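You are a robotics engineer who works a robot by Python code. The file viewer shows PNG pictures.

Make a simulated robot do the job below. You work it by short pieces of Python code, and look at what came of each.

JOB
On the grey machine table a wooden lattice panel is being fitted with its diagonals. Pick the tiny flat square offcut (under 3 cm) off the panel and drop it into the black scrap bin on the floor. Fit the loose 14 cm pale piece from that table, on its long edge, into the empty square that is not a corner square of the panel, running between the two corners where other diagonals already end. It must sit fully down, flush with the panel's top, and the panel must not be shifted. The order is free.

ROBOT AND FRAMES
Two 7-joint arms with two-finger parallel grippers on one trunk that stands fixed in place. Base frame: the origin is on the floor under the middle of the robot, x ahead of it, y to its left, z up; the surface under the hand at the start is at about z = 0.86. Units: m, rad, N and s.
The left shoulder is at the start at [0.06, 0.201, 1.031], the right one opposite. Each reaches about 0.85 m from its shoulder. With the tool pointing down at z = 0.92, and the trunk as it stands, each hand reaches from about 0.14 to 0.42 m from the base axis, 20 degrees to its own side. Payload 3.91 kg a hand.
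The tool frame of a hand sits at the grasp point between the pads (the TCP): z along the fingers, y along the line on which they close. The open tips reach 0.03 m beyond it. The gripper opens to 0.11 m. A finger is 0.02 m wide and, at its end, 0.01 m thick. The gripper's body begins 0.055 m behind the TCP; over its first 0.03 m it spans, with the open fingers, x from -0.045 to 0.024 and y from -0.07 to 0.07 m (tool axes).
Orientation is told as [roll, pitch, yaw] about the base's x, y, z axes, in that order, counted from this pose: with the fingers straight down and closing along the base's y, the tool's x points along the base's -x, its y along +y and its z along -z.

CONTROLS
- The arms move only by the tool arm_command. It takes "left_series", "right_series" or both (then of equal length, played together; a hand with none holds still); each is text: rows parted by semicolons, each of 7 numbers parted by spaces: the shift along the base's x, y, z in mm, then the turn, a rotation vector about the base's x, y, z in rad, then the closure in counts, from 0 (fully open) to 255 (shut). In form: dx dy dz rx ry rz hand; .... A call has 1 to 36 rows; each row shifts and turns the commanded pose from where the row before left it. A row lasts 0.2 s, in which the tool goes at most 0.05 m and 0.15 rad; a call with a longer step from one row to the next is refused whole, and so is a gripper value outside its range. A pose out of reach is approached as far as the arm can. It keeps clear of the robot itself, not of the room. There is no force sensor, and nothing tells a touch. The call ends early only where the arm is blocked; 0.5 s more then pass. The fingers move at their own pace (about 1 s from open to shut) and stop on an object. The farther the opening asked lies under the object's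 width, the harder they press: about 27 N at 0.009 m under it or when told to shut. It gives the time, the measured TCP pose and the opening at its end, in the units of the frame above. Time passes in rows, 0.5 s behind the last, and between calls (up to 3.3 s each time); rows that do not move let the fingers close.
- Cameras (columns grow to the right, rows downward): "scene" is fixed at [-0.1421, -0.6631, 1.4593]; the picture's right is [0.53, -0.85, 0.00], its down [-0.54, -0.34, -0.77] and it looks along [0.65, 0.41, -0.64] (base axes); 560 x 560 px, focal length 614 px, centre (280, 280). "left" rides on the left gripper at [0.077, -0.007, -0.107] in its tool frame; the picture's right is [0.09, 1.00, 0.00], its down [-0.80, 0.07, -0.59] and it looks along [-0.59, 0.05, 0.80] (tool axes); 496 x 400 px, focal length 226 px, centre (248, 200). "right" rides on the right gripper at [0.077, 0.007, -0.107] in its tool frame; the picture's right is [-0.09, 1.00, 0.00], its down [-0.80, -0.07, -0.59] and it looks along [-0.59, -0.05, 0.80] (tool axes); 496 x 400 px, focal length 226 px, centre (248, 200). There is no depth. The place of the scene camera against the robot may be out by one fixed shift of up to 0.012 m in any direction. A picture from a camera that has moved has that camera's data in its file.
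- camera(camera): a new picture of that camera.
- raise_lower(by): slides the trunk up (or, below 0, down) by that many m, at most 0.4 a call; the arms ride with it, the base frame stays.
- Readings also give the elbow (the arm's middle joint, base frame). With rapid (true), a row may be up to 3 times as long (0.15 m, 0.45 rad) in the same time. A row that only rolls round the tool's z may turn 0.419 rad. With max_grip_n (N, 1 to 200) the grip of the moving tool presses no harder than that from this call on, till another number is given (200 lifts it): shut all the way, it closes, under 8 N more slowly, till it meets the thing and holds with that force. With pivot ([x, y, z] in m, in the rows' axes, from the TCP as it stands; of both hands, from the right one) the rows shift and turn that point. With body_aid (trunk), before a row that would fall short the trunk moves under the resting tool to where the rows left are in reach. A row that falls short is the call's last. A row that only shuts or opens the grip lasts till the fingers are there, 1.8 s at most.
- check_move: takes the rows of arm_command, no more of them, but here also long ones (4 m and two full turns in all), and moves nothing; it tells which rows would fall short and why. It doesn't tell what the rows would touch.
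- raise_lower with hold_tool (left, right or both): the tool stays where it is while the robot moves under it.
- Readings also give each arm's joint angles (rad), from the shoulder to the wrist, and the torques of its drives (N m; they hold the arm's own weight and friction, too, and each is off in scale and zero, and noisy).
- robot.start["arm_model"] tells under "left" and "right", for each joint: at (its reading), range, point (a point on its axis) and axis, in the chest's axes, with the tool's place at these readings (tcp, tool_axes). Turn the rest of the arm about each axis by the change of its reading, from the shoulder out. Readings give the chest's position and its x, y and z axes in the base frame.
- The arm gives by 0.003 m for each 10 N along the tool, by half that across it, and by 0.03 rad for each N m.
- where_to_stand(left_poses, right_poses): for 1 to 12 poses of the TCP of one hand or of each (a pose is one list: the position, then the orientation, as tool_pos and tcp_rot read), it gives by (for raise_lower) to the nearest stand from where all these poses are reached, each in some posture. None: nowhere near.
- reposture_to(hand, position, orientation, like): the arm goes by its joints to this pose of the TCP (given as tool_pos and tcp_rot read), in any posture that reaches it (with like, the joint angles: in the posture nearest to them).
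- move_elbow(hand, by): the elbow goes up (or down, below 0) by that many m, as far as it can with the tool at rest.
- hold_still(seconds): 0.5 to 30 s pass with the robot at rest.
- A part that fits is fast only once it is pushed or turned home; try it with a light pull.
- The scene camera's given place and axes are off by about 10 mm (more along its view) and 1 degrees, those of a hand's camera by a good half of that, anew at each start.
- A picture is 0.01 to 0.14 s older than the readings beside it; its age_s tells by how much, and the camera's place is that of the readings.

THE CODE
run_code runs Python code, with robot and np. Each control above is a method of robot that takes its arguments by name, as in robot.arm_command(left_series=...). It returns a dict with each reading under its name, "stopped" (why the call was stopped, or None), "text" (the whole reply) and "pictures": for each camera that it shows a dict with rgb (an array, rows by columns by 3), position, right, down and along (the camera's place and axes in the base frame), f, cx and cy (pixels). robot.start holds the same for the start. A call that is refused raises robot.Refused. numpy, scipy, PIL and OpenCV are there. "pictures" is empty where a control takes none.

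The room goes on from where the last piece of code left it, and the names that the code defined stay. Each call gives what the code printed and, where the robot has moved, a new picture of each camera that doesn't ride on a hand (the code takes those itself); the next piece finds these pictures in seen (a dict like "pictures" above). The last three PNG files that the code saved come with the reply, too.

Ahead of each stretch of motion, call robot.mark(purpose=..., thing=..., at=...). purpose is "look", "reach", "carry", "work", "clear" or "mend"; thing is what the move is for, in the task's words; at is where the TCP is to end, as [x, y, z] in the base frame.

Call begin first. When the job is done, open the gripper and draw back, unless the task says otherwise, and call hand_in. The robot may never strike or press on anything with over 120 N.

Request:
begin()

```text
The code runs in /workdir/runs/start0.
time: 0.0
left_tool_pos: [0.4411, -0.0583, 1.1185]
left_tcp_rot: [0.0, 0.0, 0.003]
left_finger_gap: 0.1101
left_joint angles: [-0.74, 0.67, -0.009, 1.152, -0.253, 1.559, 0.764]
left_joint torques: [-5.14, -12.46, 2.4, -7.81, -0.18, 0.0, -0.06]
left_elbow: [0.2167, 0.1596, 1.3281]
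right_tool_pos: [0.3278, -0.4489, 1.1407]
right_tcp_rot: [0.0, 0.0, -0.002]
right_finger_gap: 0.1101
right_joint angles: [0.585, -0.047, 0.143, 1.478, -0.309, 1.555, -0.461]
right_joint torques: [-2.31, -8.01, 2.32, -6.09, -0.01, 0.04, -0.01]
right_elbow: [0.0477, -0.3091, 1.3483]
trunk travel left (down, up): [-0.475, 0.115]
chest position: [0.0016, -0.0005, 1.0302]
chest axes: [[1.0, 0.0, -0.0014], [0.0, 1.0, 0.0011], [0.0014, -0.0011, 1.0]]
at 0 s; pictures: scene
```

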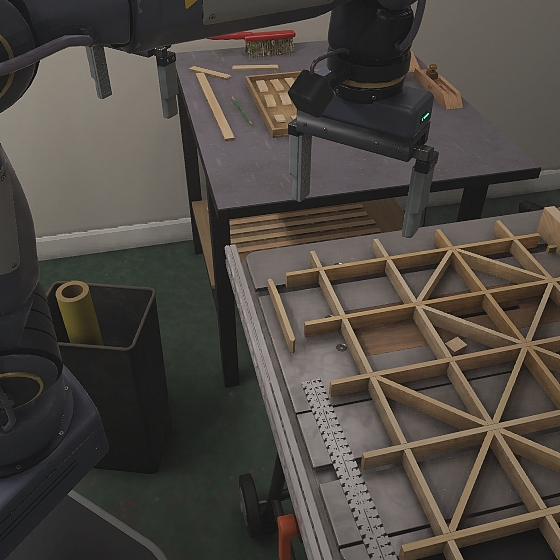

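```python
from PIL import Image
import cv2
print(robot.start.keys())
print(robot.start['text'] if 'text' in robot.start else '')
P={}
for c in ['scene','left','right']:
    r=robot.camera(camera=c)
    p=r['pictures'][c]; P[c]=p
    print(c,{k:v for k,v in p.items() if k!='rgb'})
    im=Image.fromarray(p['rgb']); s=2
    im.resize((im.width*s,im.height*s),Image.LANCZOS).save(f'{c}0.png')
print(robot.start['arm_model'])
```

```text
dict_keys(['stopped', 'text', 'time', 'left_tool_pos', 'left_tcp_rot', 'left_finger_gap', 'left_joint angles', 'left_joint torques', 'left_elbow', 'right_tool_pos', 'right_tcp_rot', 'right_finger_gap', 'right_joint angles', 'right_joint torques', 'right_elbow', 'trunk travel left (down, up)', 'chest position', 'chest axes', 'pictures', 'arm_model'])
time: 0.0
left_tool_pos: [0.4411, -0.0583, 1.1185]
left_tcp_rot: [0.0, 0.0, 0.003]
left_finger_gap: 0.1101
left_joint angles: [-0.74, 0.67, -0.009, 1.152, -0.253, 1.559, 0.764]
left_joint torques: [-5.14, -12.46, 2.4, -7.81, -0.18, 0.0, -0.06]
left_elbow: [0.2167, 0.1596, 1.3281]
right_tool_pos: [0.3278, -0.4489, 1.1407]
right_tcp_rot: [0.0, 0.0, -0.002]
right_finger_gap: 0.1101
right_joint angles: [0.585, -0.047, 0.143, 1.478, -0.309, 1.555, -0.461]
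right_joint torques: [-2.31, -8.01, 2.32, -6.09, -0.01, 0.04, -0.01]
right_elbow: [0.0477, -0.3091, 1.3483]
trunk travel left (down, up): [-0.475, 0.115]
chest position: [0.0016, -0.0005, 1.0302]
chest axes: [[1.0, 0.0, -0.0014], [0.0, 1.0, 0.0011], [0.0014, -0.0011, 1.0]]
scene {'position': array([-0.1421, -0.6631,  1.4593]), 'right': array([ 0.5276, -0.8495,  0.    ]), 'down': array([-0.5427, -0.3371, -0.7693]), 'along': array([ 0.6535,  0.4059, -0.6389]), 'f': 614.4, 'cx': 280.0, 'cy': 280.0, 'age_s': 0.068}
left {'position': array([ 0.3639, -0.0649,  1.2251]), 'right': array([-8.780e-02,  9.961e-01, -3.000e-04]), 'down': array([0.8003, 0.0706, 0.5954]), 'along': array([ 0.5932,  0.0521, -0.8034]), 'f': 225.7, 'cx': 248.0, 'cy': 200.0, 'age_s': 0.031}
right {'position': array([ 0.2498, -0.4415,  1.2492]), 'right': array([8.830e-02, 9.961e-01, 2.000e-04]), 'down': array([ 0.8014, -0.0711,  0.5939]), 'along': array([ 0.5916, -0.0523, -0.8045]), 'f': 225.7, 'cx': 248.0, 'cy': 200.0, 'age_s': 0.038}
{'left': {'at': [-0.7395, 0.6709, -0.00925, 1.15104, -0.2529, 1.55788, 0.76515], 'range': [[-2.25147, 2.25147], [-1.46608, 2.05949], [-2.56563, 2.56563], [0.03491, 2.6529], [-2.86234, 2.86234], [-2.00713, 2.00713], [-3.00197, 3.00197]], 'point': [[0.0588, 0.1472, -0.151], [0.0586, 0.2025, 0.0001], [0.105, 0.19, 0.0893], [0.2134, 0.1606, 0.2976], [0.2854, 0.0915, 0.2966], [0.4385, -0.0554, 0.2945], [0.4386, -0.0555, 0.2245]], 'axis': [[-0.0013, 0.3439, 0.939], [0.6742, 0.6938, -0.2532], [-0.4581, 0.124, -0.8802], [0.6689, 0.7003, -0.2494], [-0.7213, 0.6925, 0.01], [0.6926, 0.7214, 0.0007], [-0.0025, 0.0015, 1.0]], 'slides': [False, False, False, False, False, False, False], 'tcp': [0.439, -0.0557, 0.0895], 'tool_axes': [[-1.0, -0.0001, -0.0025], [-0.0001, 1.0, -0.0015], [0.0025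, -0.0015, -1.0]]}, 'right': {'at': [0.58503, -0.04782, 0.14347, 1.47882, -0.30805, 1.55579, -0.46059], 'range': [[-2.25147, 2.25147], [-1.46608, 2.05949], [-2.56563, 2.56563], [0.03491, 2.6529], [-2.86234, 2.86234], [-2.00713, 2.00713], [-3.00197, 3.00197]], 'point': [[0.0588, -0.1453, -0.1507], [0.0586, -0.2003, 0.0005], [0.0544, -0.2324, 0.0966], [0.0446, -0.3073, 0.3208], [0.1341, -0.3517, 0.3196], [0.3241, -0.446, 0.3169], [0.3242, -0.446, 0.2469]], 'axis': [[0.0013, 0.3419, -0.9398], [0.5518, 0.7835, 0.2858], [-0.0412, -0.3167, 0.9477], [0.427, 0.8519, 0.3032], [0.8957, -0.4444, -0.0127], [0.4445, 0.8958, 0.0], [0.002, -0.0009, -1.0]], 'slides': [False, False, False, False, False, False, False], 'tcp': [0.3245, -0.4462, 0.1119], 'tool_axes': [[-1.0, 0.0, -0.002], [0.0, 1.0, -0.0009], [0.002, -0.0009, -1.0]]}}
at 0 s; pictures: scene0.png, left0.png, right0.png
```

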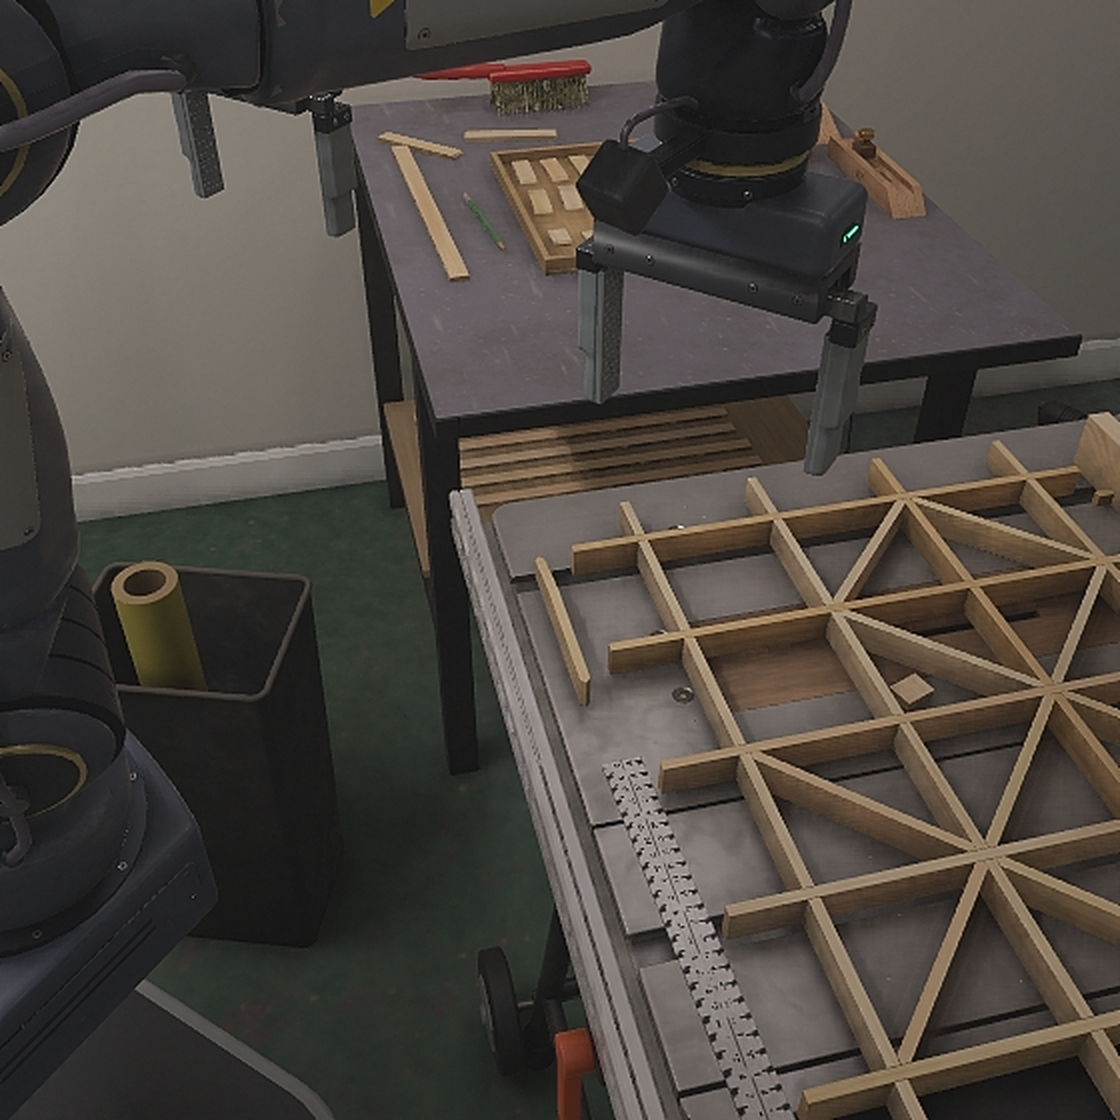

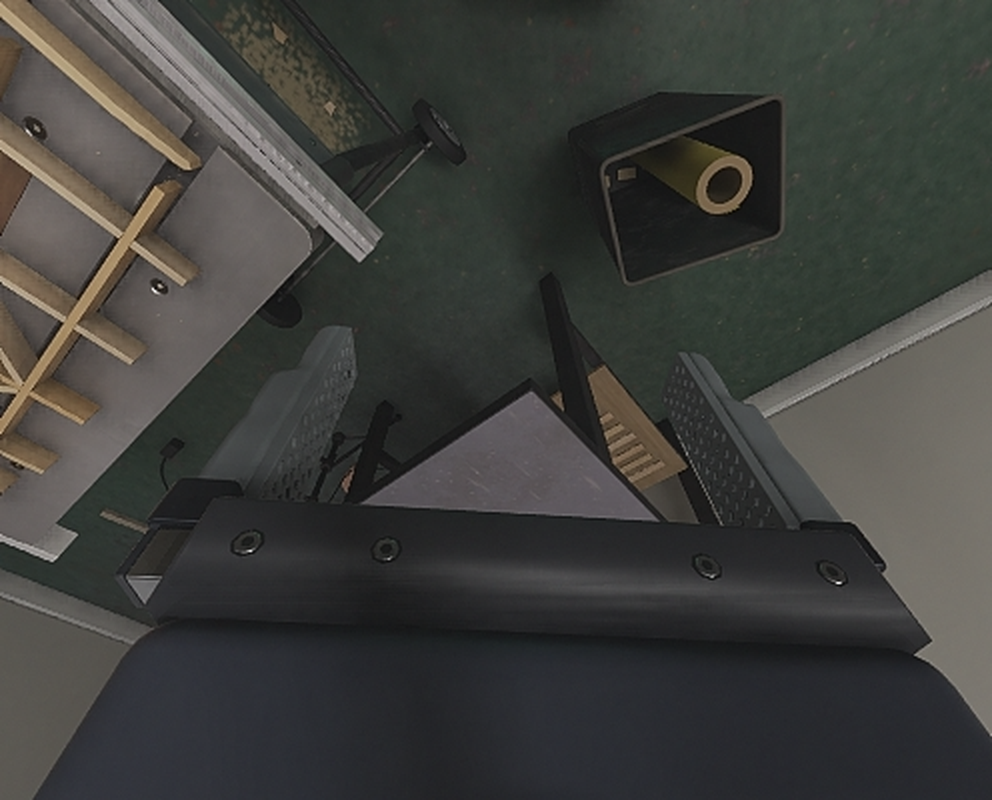

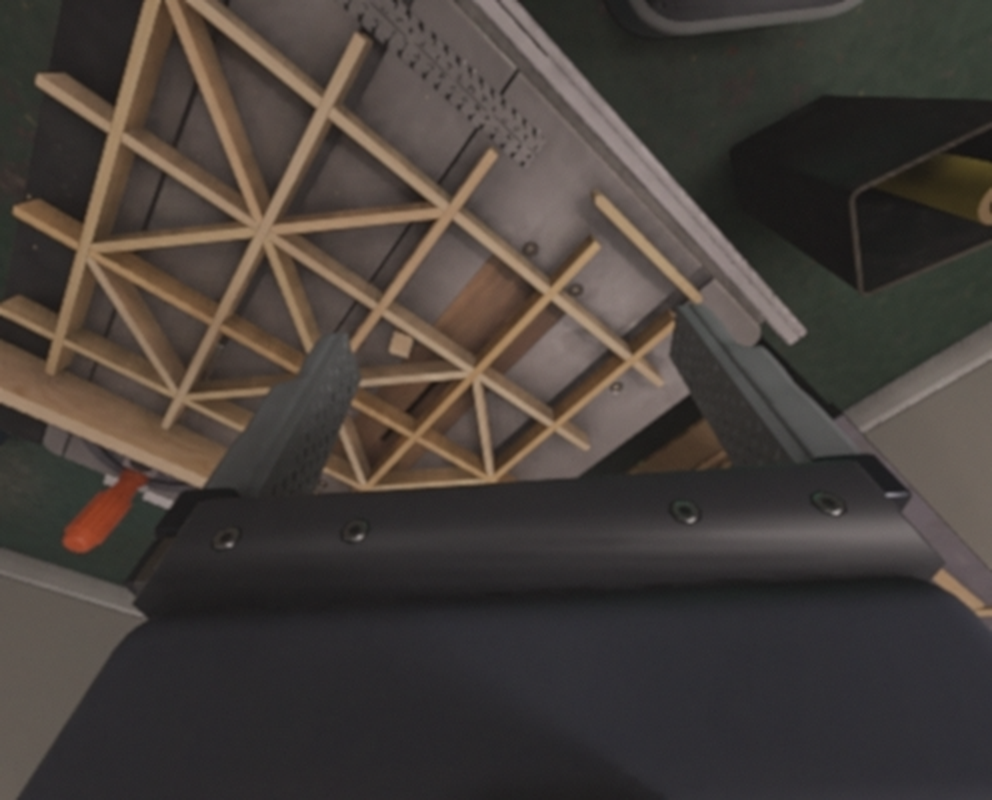

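```python
def crop(p,box,s,name,grid=True):
    im=Image.fromarray(p['rgb']).crop(box)
    im=im.resize((im.width*s,im.height*s),Image.BICUBIC)
    if grid:
        from PIL import ImageDraw
        d=ImageDraw.Draw(im)
        step=20 if s<8 else 10
        for x in range((box[0]//step+1)*step,box[2],step):
            X=(x-box[0]+0.5)*s; d.line([(X,0),(X,8)],fill=(0,255,255)); d.text((X+2,8),str(x),fill=(0,255,255))
        for y in range((box[1]//step+1)*step,box[3],step):
            Y=(y-box[1]+0.5)*s; d.line([(0,Y),(8,Y)],fill=(0,255,255)); d.text((10,Y-4),str(y),fill=(0,255,255))
    im.save(name)
crop(P['scene'],(250,200,560,480),4,'a.png')
crop(P['right'],(0,0,400,260),3,'b.png')
crop(P['scene'],(400,290,520,400),9,'c.png')
```

```text
at 0 s; pictures: a.png, b.png, c.png
```

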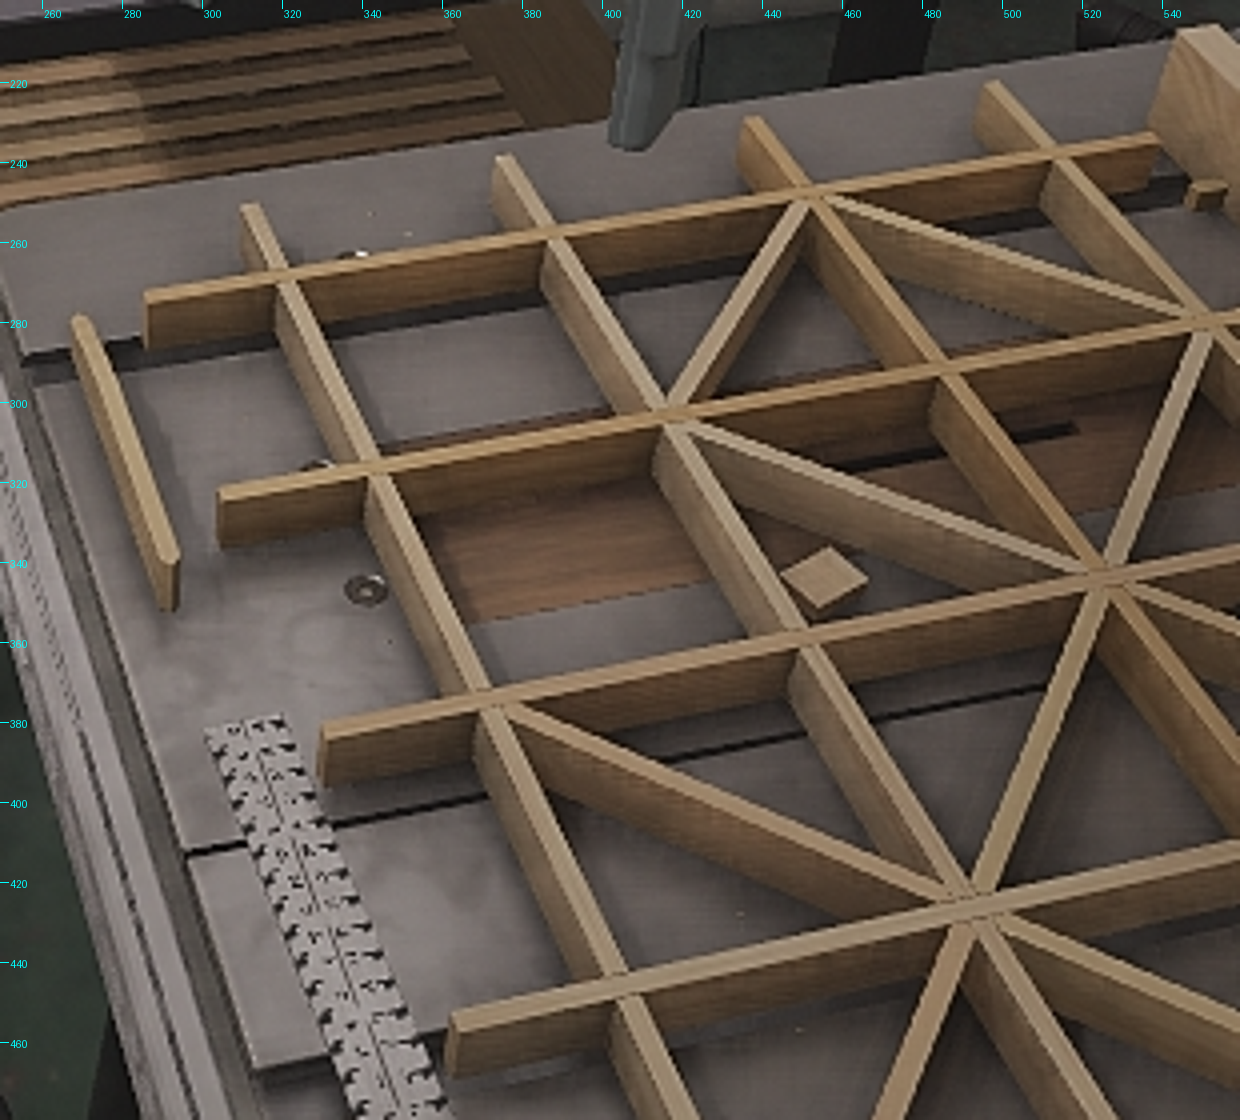

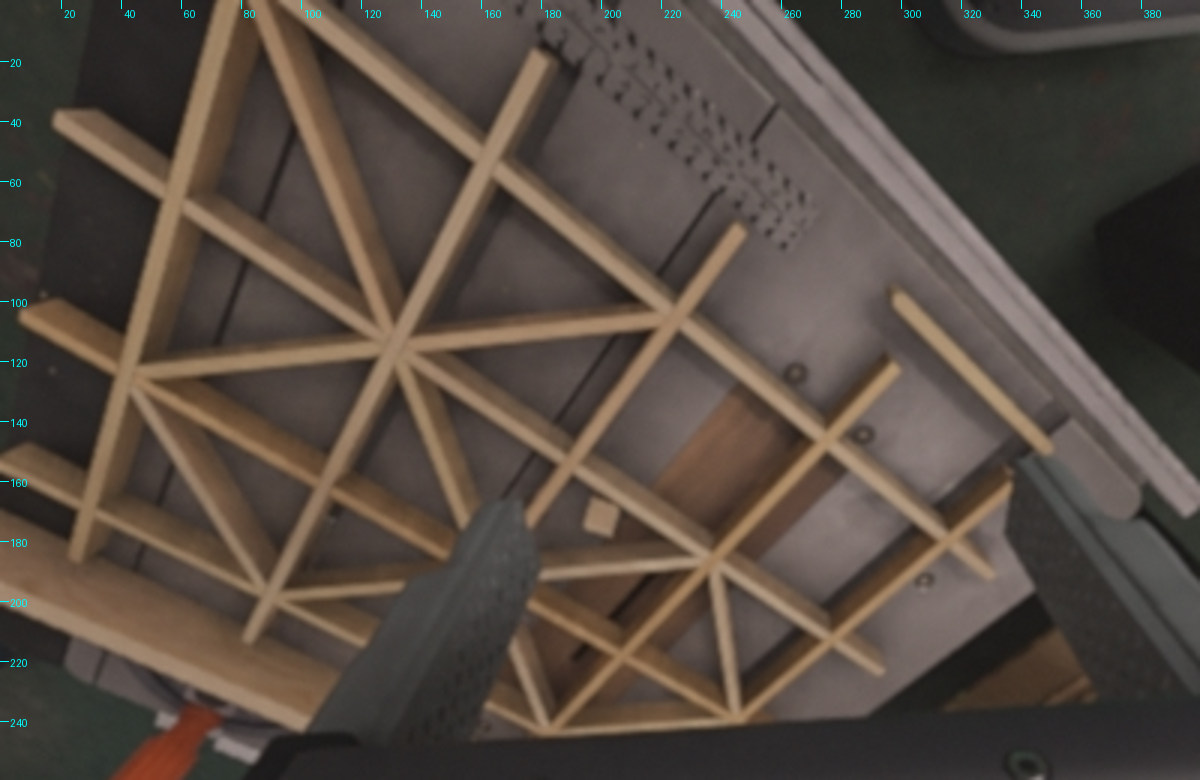

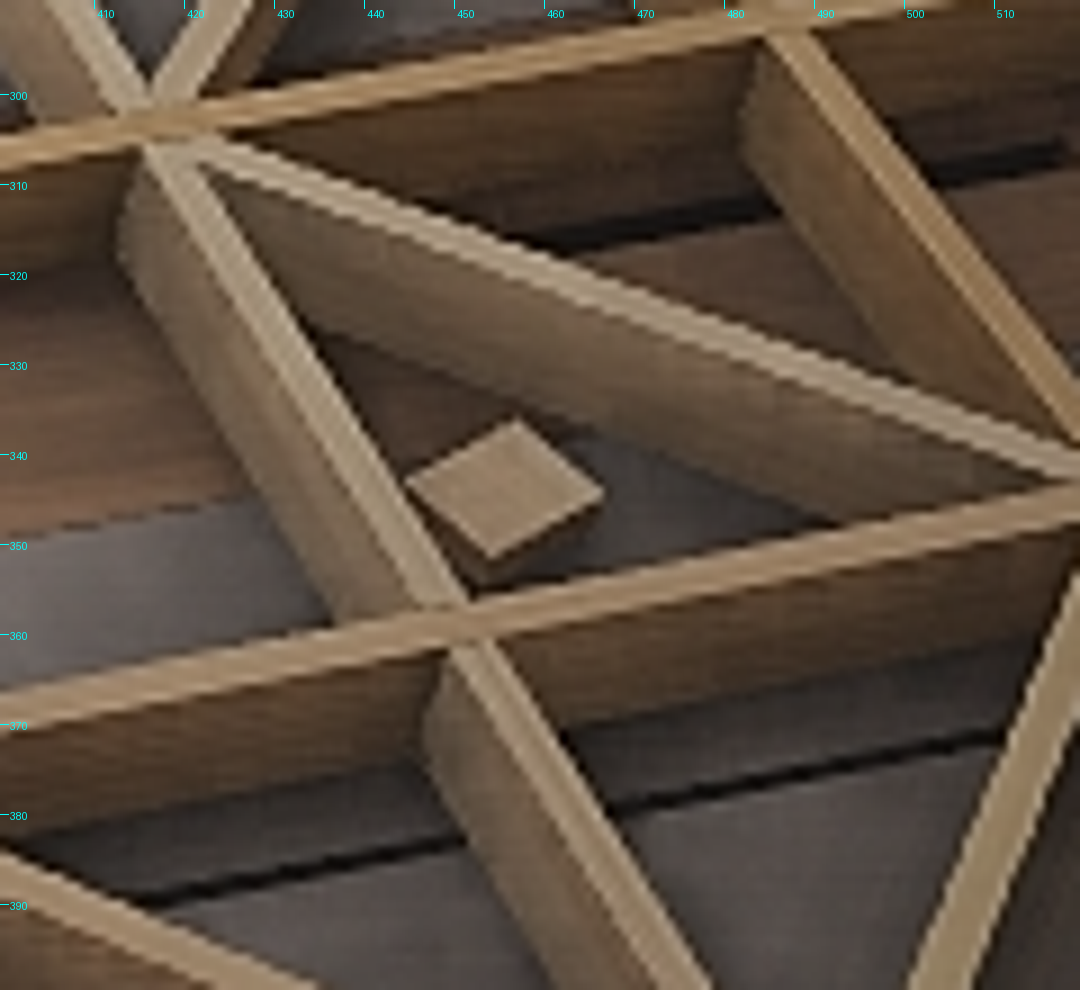

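```python
from scipy.optimize import least_squares
from scipy.spatial.transform import Rotation as Rot
def camR(p): 
    R=np.array([p['right'],p['down'],p['along']],float)
    U,_,Vt=np.linalg.svd(R); return U@Vt
def ray(p,u,v):
    d=camR(p).T@np.array([(u+0.5-p['cx'])/p['f'],(v+0.5-p['cy'])/p['f'],1]); return d/np.linalg.norm(d)
def proj(p,X):
    X=np.atleast_2d(X); c=(X-p['position'])@camR(p).T
    return np.c_[c[:,0]/c[:,2]*p['f']+p['cx']-0.5,c[:,1]/c[:,2]*p['f']+p['cy']-0.5]
def onz(p,u,v,z):
    d=ray(p,u,v); return p['position']+d*(z-p['position'][2])/d[2]
def tri(obs):
    A=np.zeros((3,3));b=np.zeros(3)
    for p,u,v in obs:
        d=ray(p,u,v);M=np.eye(3)-np.outer(d,d);A+=M;b+=M@p['position']
    X=np.linalg.solve(A,b)
    return X,[np.round(proj(p,X)[0]-[u,v],1) for p,u,v in obs]
S={(0,0):(321,267.5),(1,0):(387.5,257.3),(2,0):(452,247),(3,0):(514,237.5),(0,1):(343,315.5),(1,1):(416.5,303),(2,1):(485.5,291),(3,1):(551,280),(0,2):(371,374.3),(1,2):(450,358.5),(2,2):(526,343.5),(0,3):(404,445),(1,3):(492,426)}
Rr={(0,2):(223.5,104.5),(0,3):(163,53),(0,1):(275,145),(0,0):(315,178),(1,3):(131,115),(1,2):(190.5,154),(1,1):(236.5,186),(1,0):(276,212),(2,0):(245,238),(2,1):(207,217),(2,3):(108,160.5),(3,3):(89,197),(2,4):(42,124),(1,4):(58,65),(3,4):(29,168),(3,1):(183,243)}
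for k in S:
    if k in Rr:
        X,e=tri([(P['scene'],*S[k]),(P['right'],*Rr[k])]); print(k,X.round(4),e)
print('offcut',tri([(P['scene'],455.5,343.5),(P['right'],200,172)]))
print('piece',tri([(P['scene'],269,278.5),(P['right'],349,149)]),tri([(P['scene'],292.5,339),(P['right'],298,97)]))
crop(P['left'],(0,0,220,280),5,'a.png')
crop(P['left'],(260,20,420,160),7,'b.png')
crop(P['scene'],(250,260,330,370),10,'c.png')
```

```text
(0, 0) [ 0.4612 -0.3499  0.9184] [array([-4.5,  0.1]), array([-3.4,  1.9])]
(1, 0) [ 0.5465 -0.415   0.9034] [array([-4.5,  2. ]), array([-2.3,  2.7])]
(2, 0) [ 0.6301 -0.485   0.893 ] [array([-4.9,  4.1]), array([-1.8,  3.8])]
(0, 1) [ 0.4027 -0.4156  0.9038] [array([-5.1,  0.5]), array([-3.4,  2.6])]
(1, 1) [ 0.4834 -0.4874  0.8952] [array([-4.8,  2.3]), array([-2.4,  3. ])]
(2, 1) [ 0.5622 -0.5597  0.889 ] [array([-4.8,  3.8]), array([-1.9,  3.5])]
(3, 1) [ 0.643  -0.6334  0.8833] [array([-3.9,  4.3]), array([-1.3,  3.3])]
(0, 2) [ 0.3355 -0.4895  0.896 ] [array([-5. ,  0.9]), array([-3. ,  2.9])]
(1, 2) [ 0.4149 -0.5606  0.8885] [array([-5.6,  2.6]), array([-2.6,  3.4])]
(0, 3) [ 0.2653 -0.5618  0.8908] [array([-6.4,  1.3]), array([-3.6,  4. ])]
(1, 3) [ 0.3408 -0.6368  0.8893] [array([-5.6,  2.6]), array([-2.6,  3.5])]
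offcut (array([ 0.45952299, -0.55546188,  0.87353716]), [array([-4.8,  2.5]), array([-2.1,  3. ])])
piece (array([ 0.41534294, -0.29530662,  0.90796798]), [array([-2.5, -0.7]), array([-2.4,  0.8])]) (array([ 0.33156746, -0.38161699,  0.90471882]), [array([-4.5, -0.5]), array([-3.7,  2.2])])
at 0 s; pictures: a.png, b.png, c.png
```

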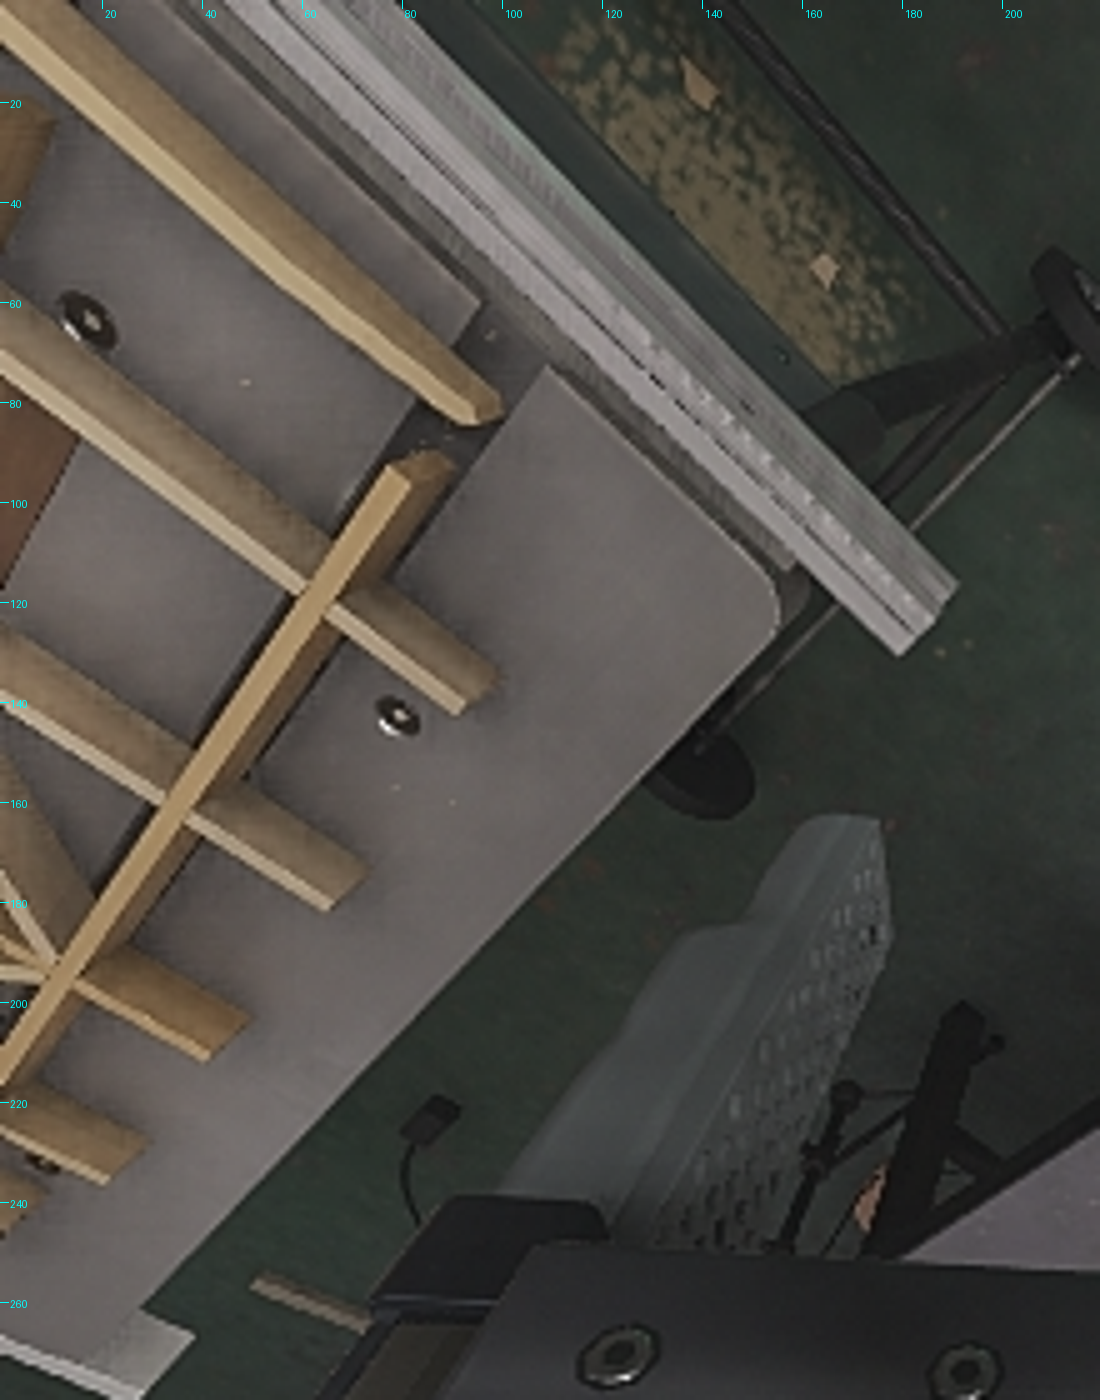

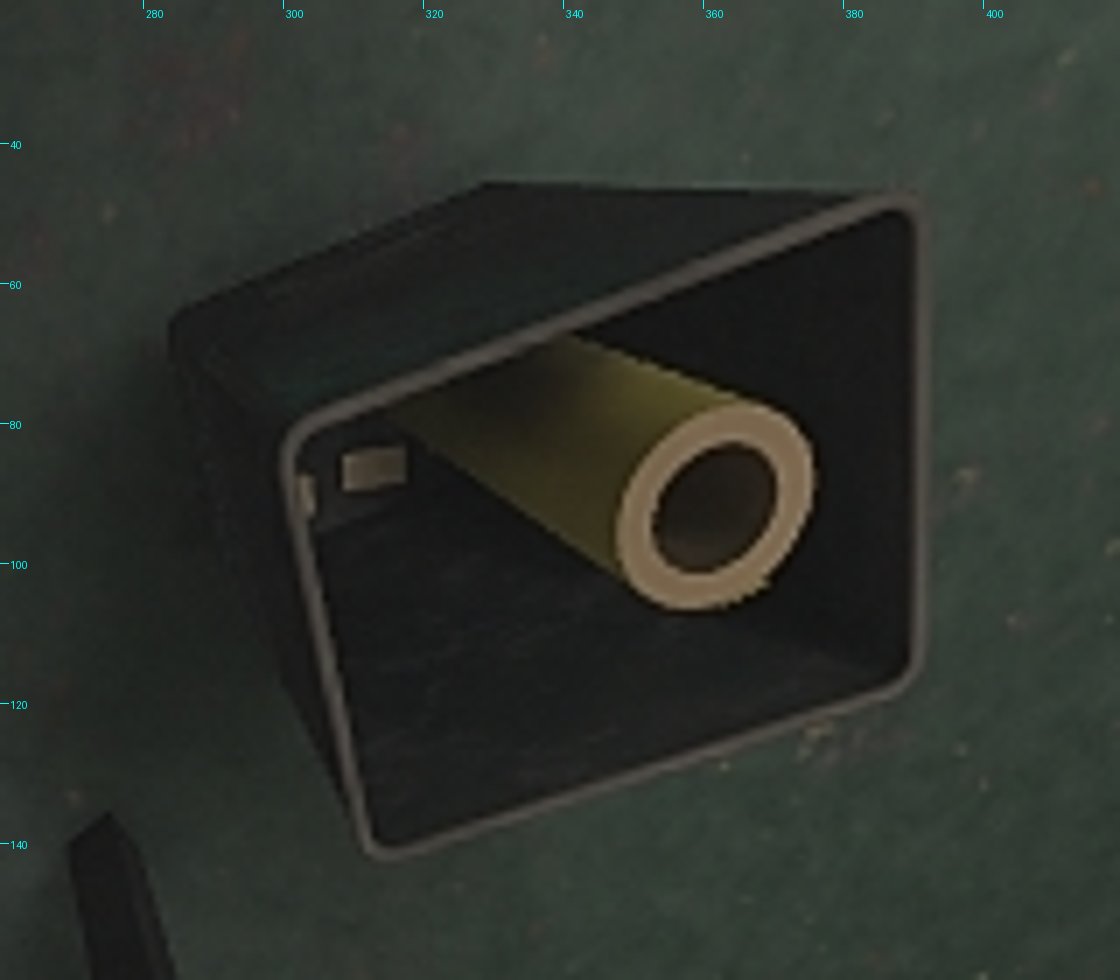

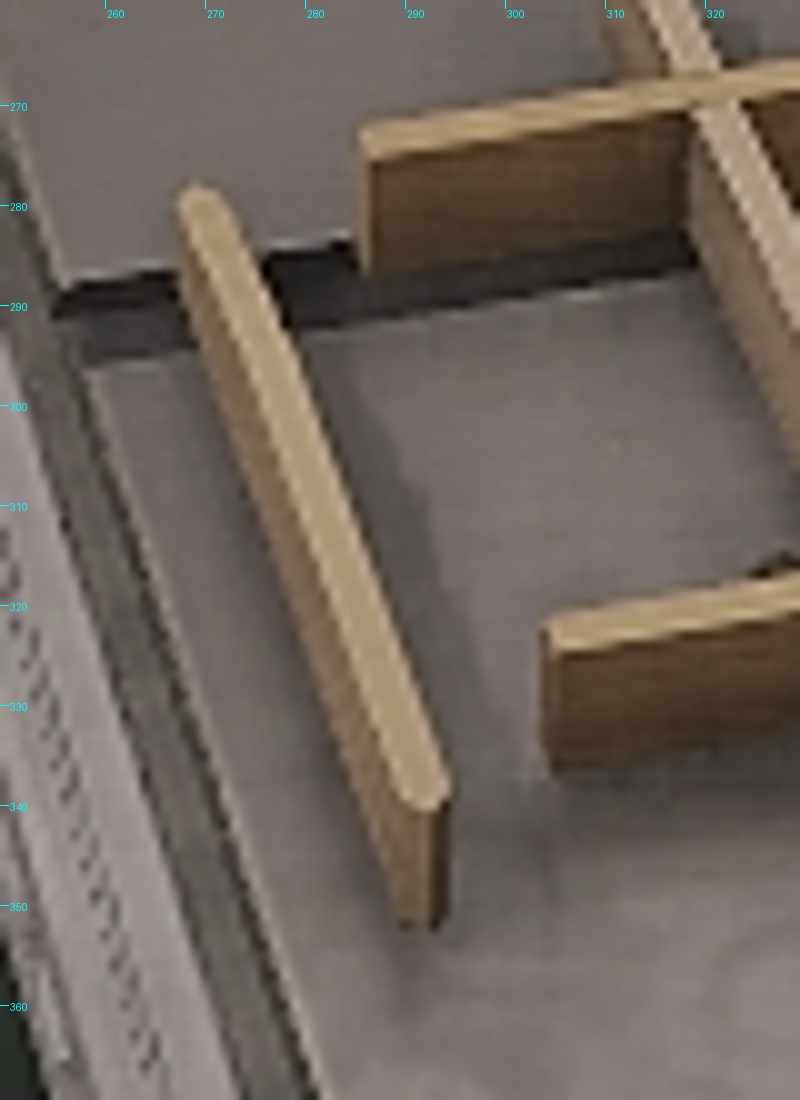

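```python
L={(0,0):(62.5,119.5),(1,0):(35,160.5),(2,0):(12.5,194)}
def adj(p,d):
    # d: 3 shift (camera axes), 3 rot (camera axes)
    R=camR(p); q=dict(p)
    q['position']=p['position']+R.T@d[:3]
    R2=Rot.from_rotvec(d[3:6]).as_matrix()@R
    q['right'],q['down'],q['along']=R2
    return q
def node(g,i,j,z=None):
    x0,y0,zt,th,pa,pb=g[:6]
    e1=np.array([np.cos(th),np.sin(th),0]); e2=np.array([np.sin(th),-np.cos(th),0])
    return np.array([x0,y0,zt if z is None else z])+e1*pa*i+e2*pb*j
def res(x):
    g=x[:6]; out=[]
    for k,(c,D) in enumerate([('scene',S),('right',Rr),('left',L)]):
        d=x[6+6*k:12+6*k]; q=adj(P[c],d)
        for (i,j),uv in D.items(): out+=list((proj(q,node(g,i,j))[0]-uv)/0.6)
        s=1 if c=='scene' else 0.55
        out+=list(d[:3]/(0.007*s))+list(d[3:]/(0.011*s))
    return np.array(out)
x0=np.r_[0.47,-0.35,0.89,-0.75,0.105,0.105,np.zeros(18)]
o=least_squares(res,x0); print(o.x[:6].round(4)); print(o.x[6:].reshape(3,6).round(4)); print(res(o.x).round(1))
cov=np.linalg.inv(o.jac.T@o.jac); print(np.sqrt(np.diag(cov))[:6])
crop(P['scene'],(270,100,450,250),7,'a.png')
crop(P['scene'],(70,30,200,130),8,'b.png')
crop(P['right'],(60,130,470,300),3,'c.png')
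```

```text
[ 0.4913 -0.3332  0.8789 -0.7753  0.1063  0.1068]
[[-0.0074  0.0023  0.0021  0.0073  0.0003 -0.0012]
 [-0.0026  0.0032  0.0013  0.0055 -0.0052 -0.0025]
 [ 0.0011 -0.0015 -0.0012 -0.0007  0.0004 -0.0003]]
[-0.3  0.5  0.4 -0.1  0.   0.3 -0.5 -0.1  0.6  0.3 -0.8  0.2 -0.1  0.2
  1.5 -0.7 -0.5 -1.1  0.1 -0.3 -0.7  0.5  0.6  0.2 -0.3  0.2 -1.1  0.3
  0.3  0.7  0.  -0.1  2.1  0.3 -1.7  0.1 -1.   0.9 -0.4  1.2  0.5 -1.2
 -1.6 -1.1  0.8 -1.3  0.7 -0.6  0.2  0.9  0.  -0.  -0.1  0.6  0.9  0.9
 -0.2 -0.9  0.2  0.3  0.7  0.2 -0.9  0.  -0.7  0.8  0.3  0.9 -0.9 -0.4
  0.2 -0.4 -0.2  0.3  0.   0.1  0.3 -0.4 -0.3 -0.1  0.1 -0.1]
[0.00387287 0.00311545 0.00481303 0.00427314 0.00109045 0.00105658]
at 0 s; pictures: a.png, b.png, c.png
```

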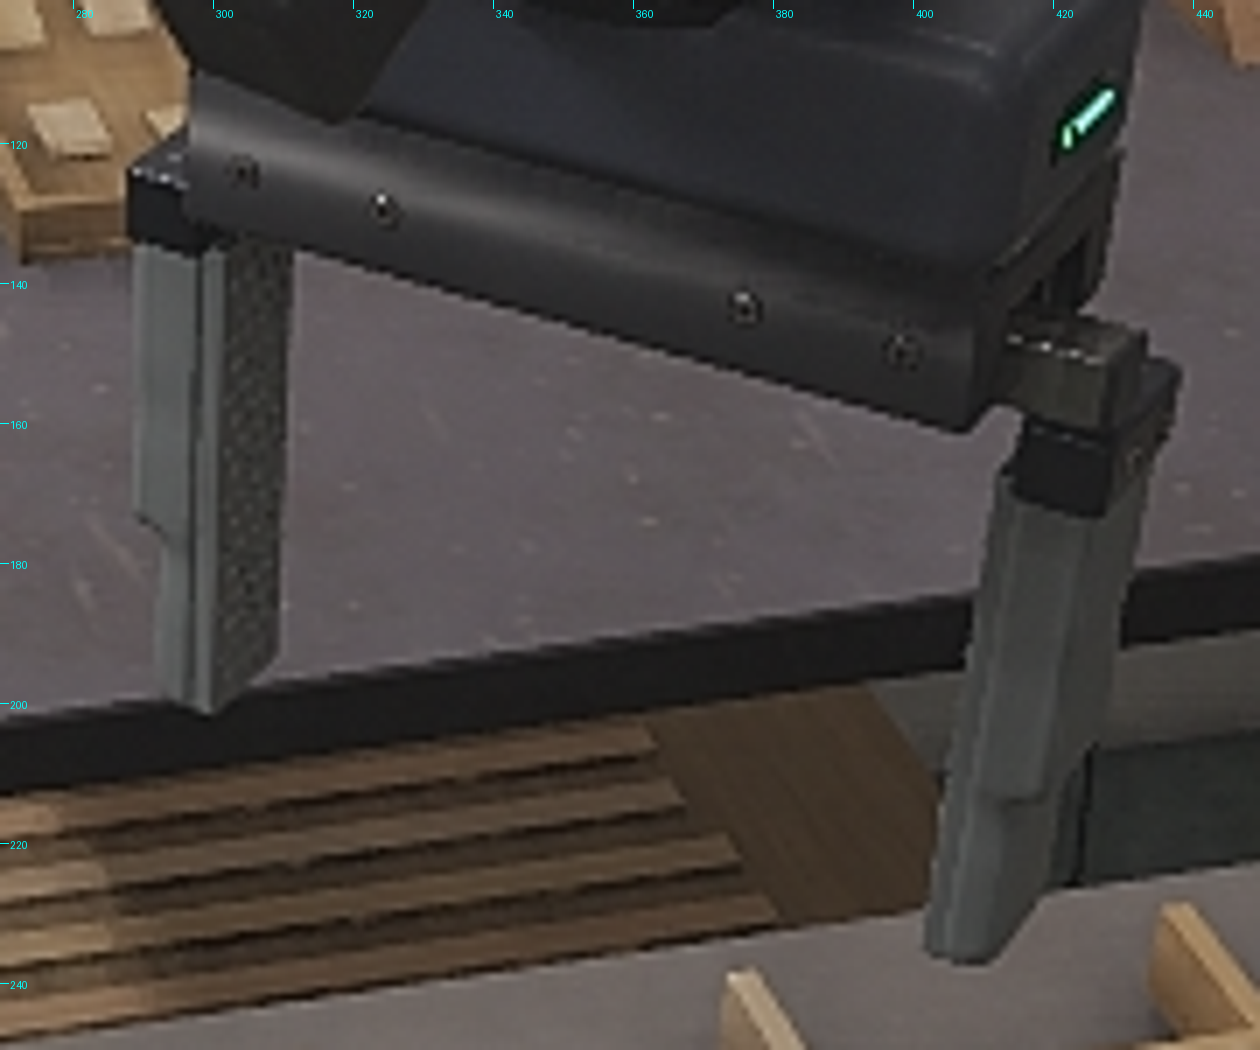

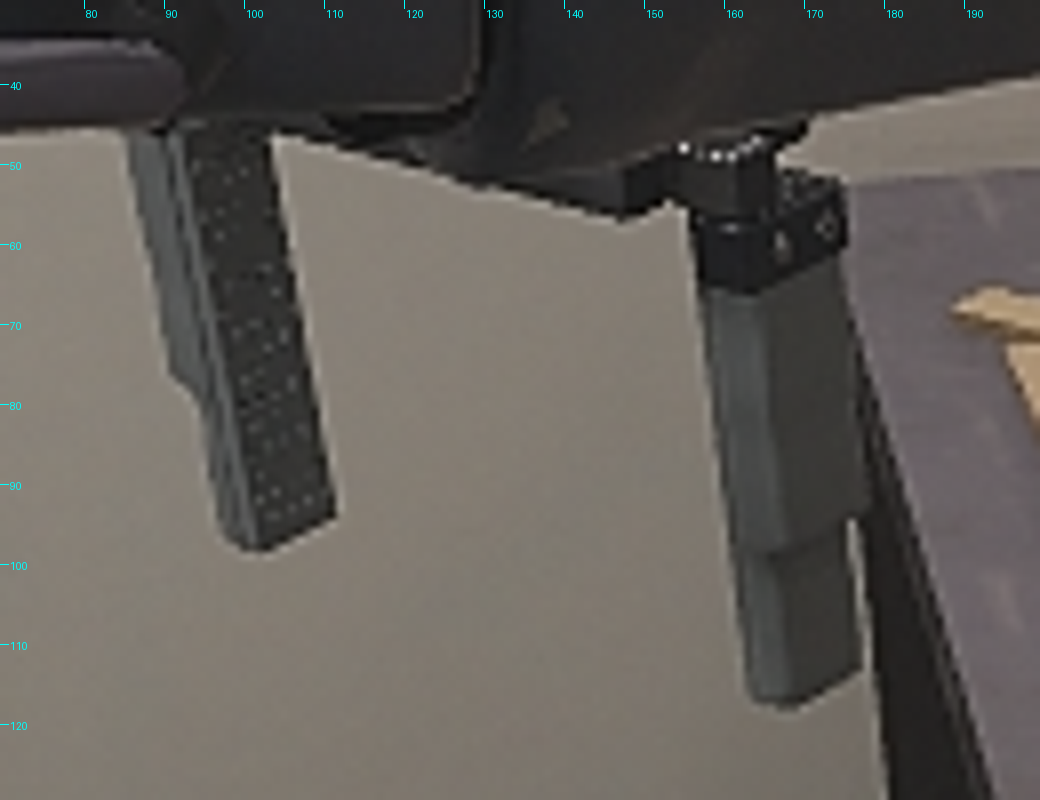

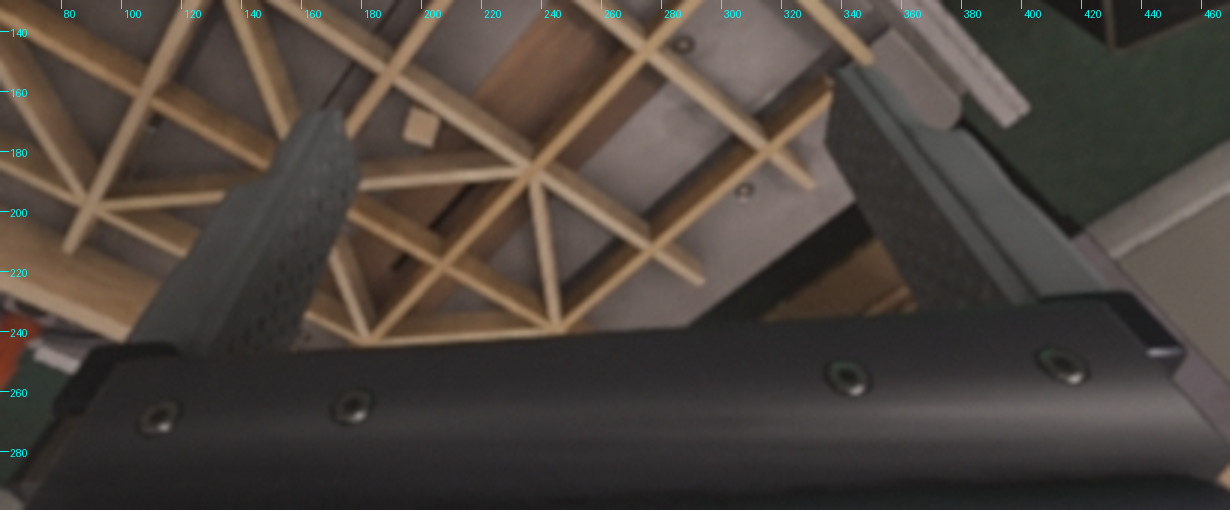

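```python
from PIL import ImageDraw
R0=np.diag([-1.,1,-1])
def toolR(rpy): return Rot.from_euler('xyz',rpy).as_matrix()@R0
def overlay(p,box,s,name,segs,pts=(),gain=1.0):
    a=np.clip(p['rgb'].astype(float)*gain,0,255).astype(np.uint8)
    im=Image.fromarray(a).crop(box); im=im.resize((im.width*s,im.height*s),Image.BICUBIC)
    d=ImageDraw.Draw(im)
    T=lambda uv:((uv[0]-box[0]+0.5)*s,(uv[1]-box[1]+0.5)*s)
    for sg in segs:
        col=sg[2] if len(sg)>2 else (0,255,0)
        uv=proj(p,np.array(sg[:2])); d.line([T(uv[0]),T(uv[1])],fill=col)
    for X in pts:
        x,y=T(proj(p,X)[0]); d.ellipse([x-3,y-3,x+3,y+3],outline=(255,0,0))
    step=20 if s<8 else 10
    for x in range((box[0]//step+1)*step,box[2],step):
        X=(x-box[0]+0.5)*s; d.line([(X,0),(X,8)],fill=(0,255,255)); d.text((X+2,8),str(x),fill=(0,255,255))
    for y in range((box[1]//step+1)*step,box[3],step):
        Y=(y-box[1]+0.5)*s; d.line([(0,Y),(8,Y)],fill=(0,255,255)); d.text((10,Y-4),str(y),fill=(0,255,255))
    im.save(name)
def fingersegs(pos,R,gap):
    out=[]
    for sy in (-1,1):
        c=lambda x,y,z: pos+R@np.array([x,sy*(gap/2+y),z])
        out+=[(c(.01,0,.03),c(-.01,0,.03)),(c(.01,0,.03),c(.01,0,-.04)),(c(-.01,0,.03),c(-.01,0,-.04)),(c(.01,0,.03),c(.01,.01,.03)),(c(.01,.01,.03),c(.01,.01,.005))]
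    return out
st=robot.start
TP={h:(np.array(st[h+'_tool_pos']),toolR(st[h+'_tcp_rot'])) for h in ('left','right')}
Q={c:adj(P[c],o.x[6+6*k:12+6*k]) for k,c in enumerate(['scene','right','left'])}
overlay(Q['scene'],(80,40,440,250),4,'a.png',fingersegs(*TP['left'],.11)+fingersegs(*TP['right'],.11),gain=1.4)
overlay(Q['right'],(130,130,400,260),5,'b.png',fingersegs(*TP['right'],.11),gain=1.6)
overlay(Q['left'],(130,140,400,270),5,'c.png',fingersegs(*TP['left'],.11),gain=1.6)
```

```text
at 0 s; pictures: a.png, b.png, c.png
```

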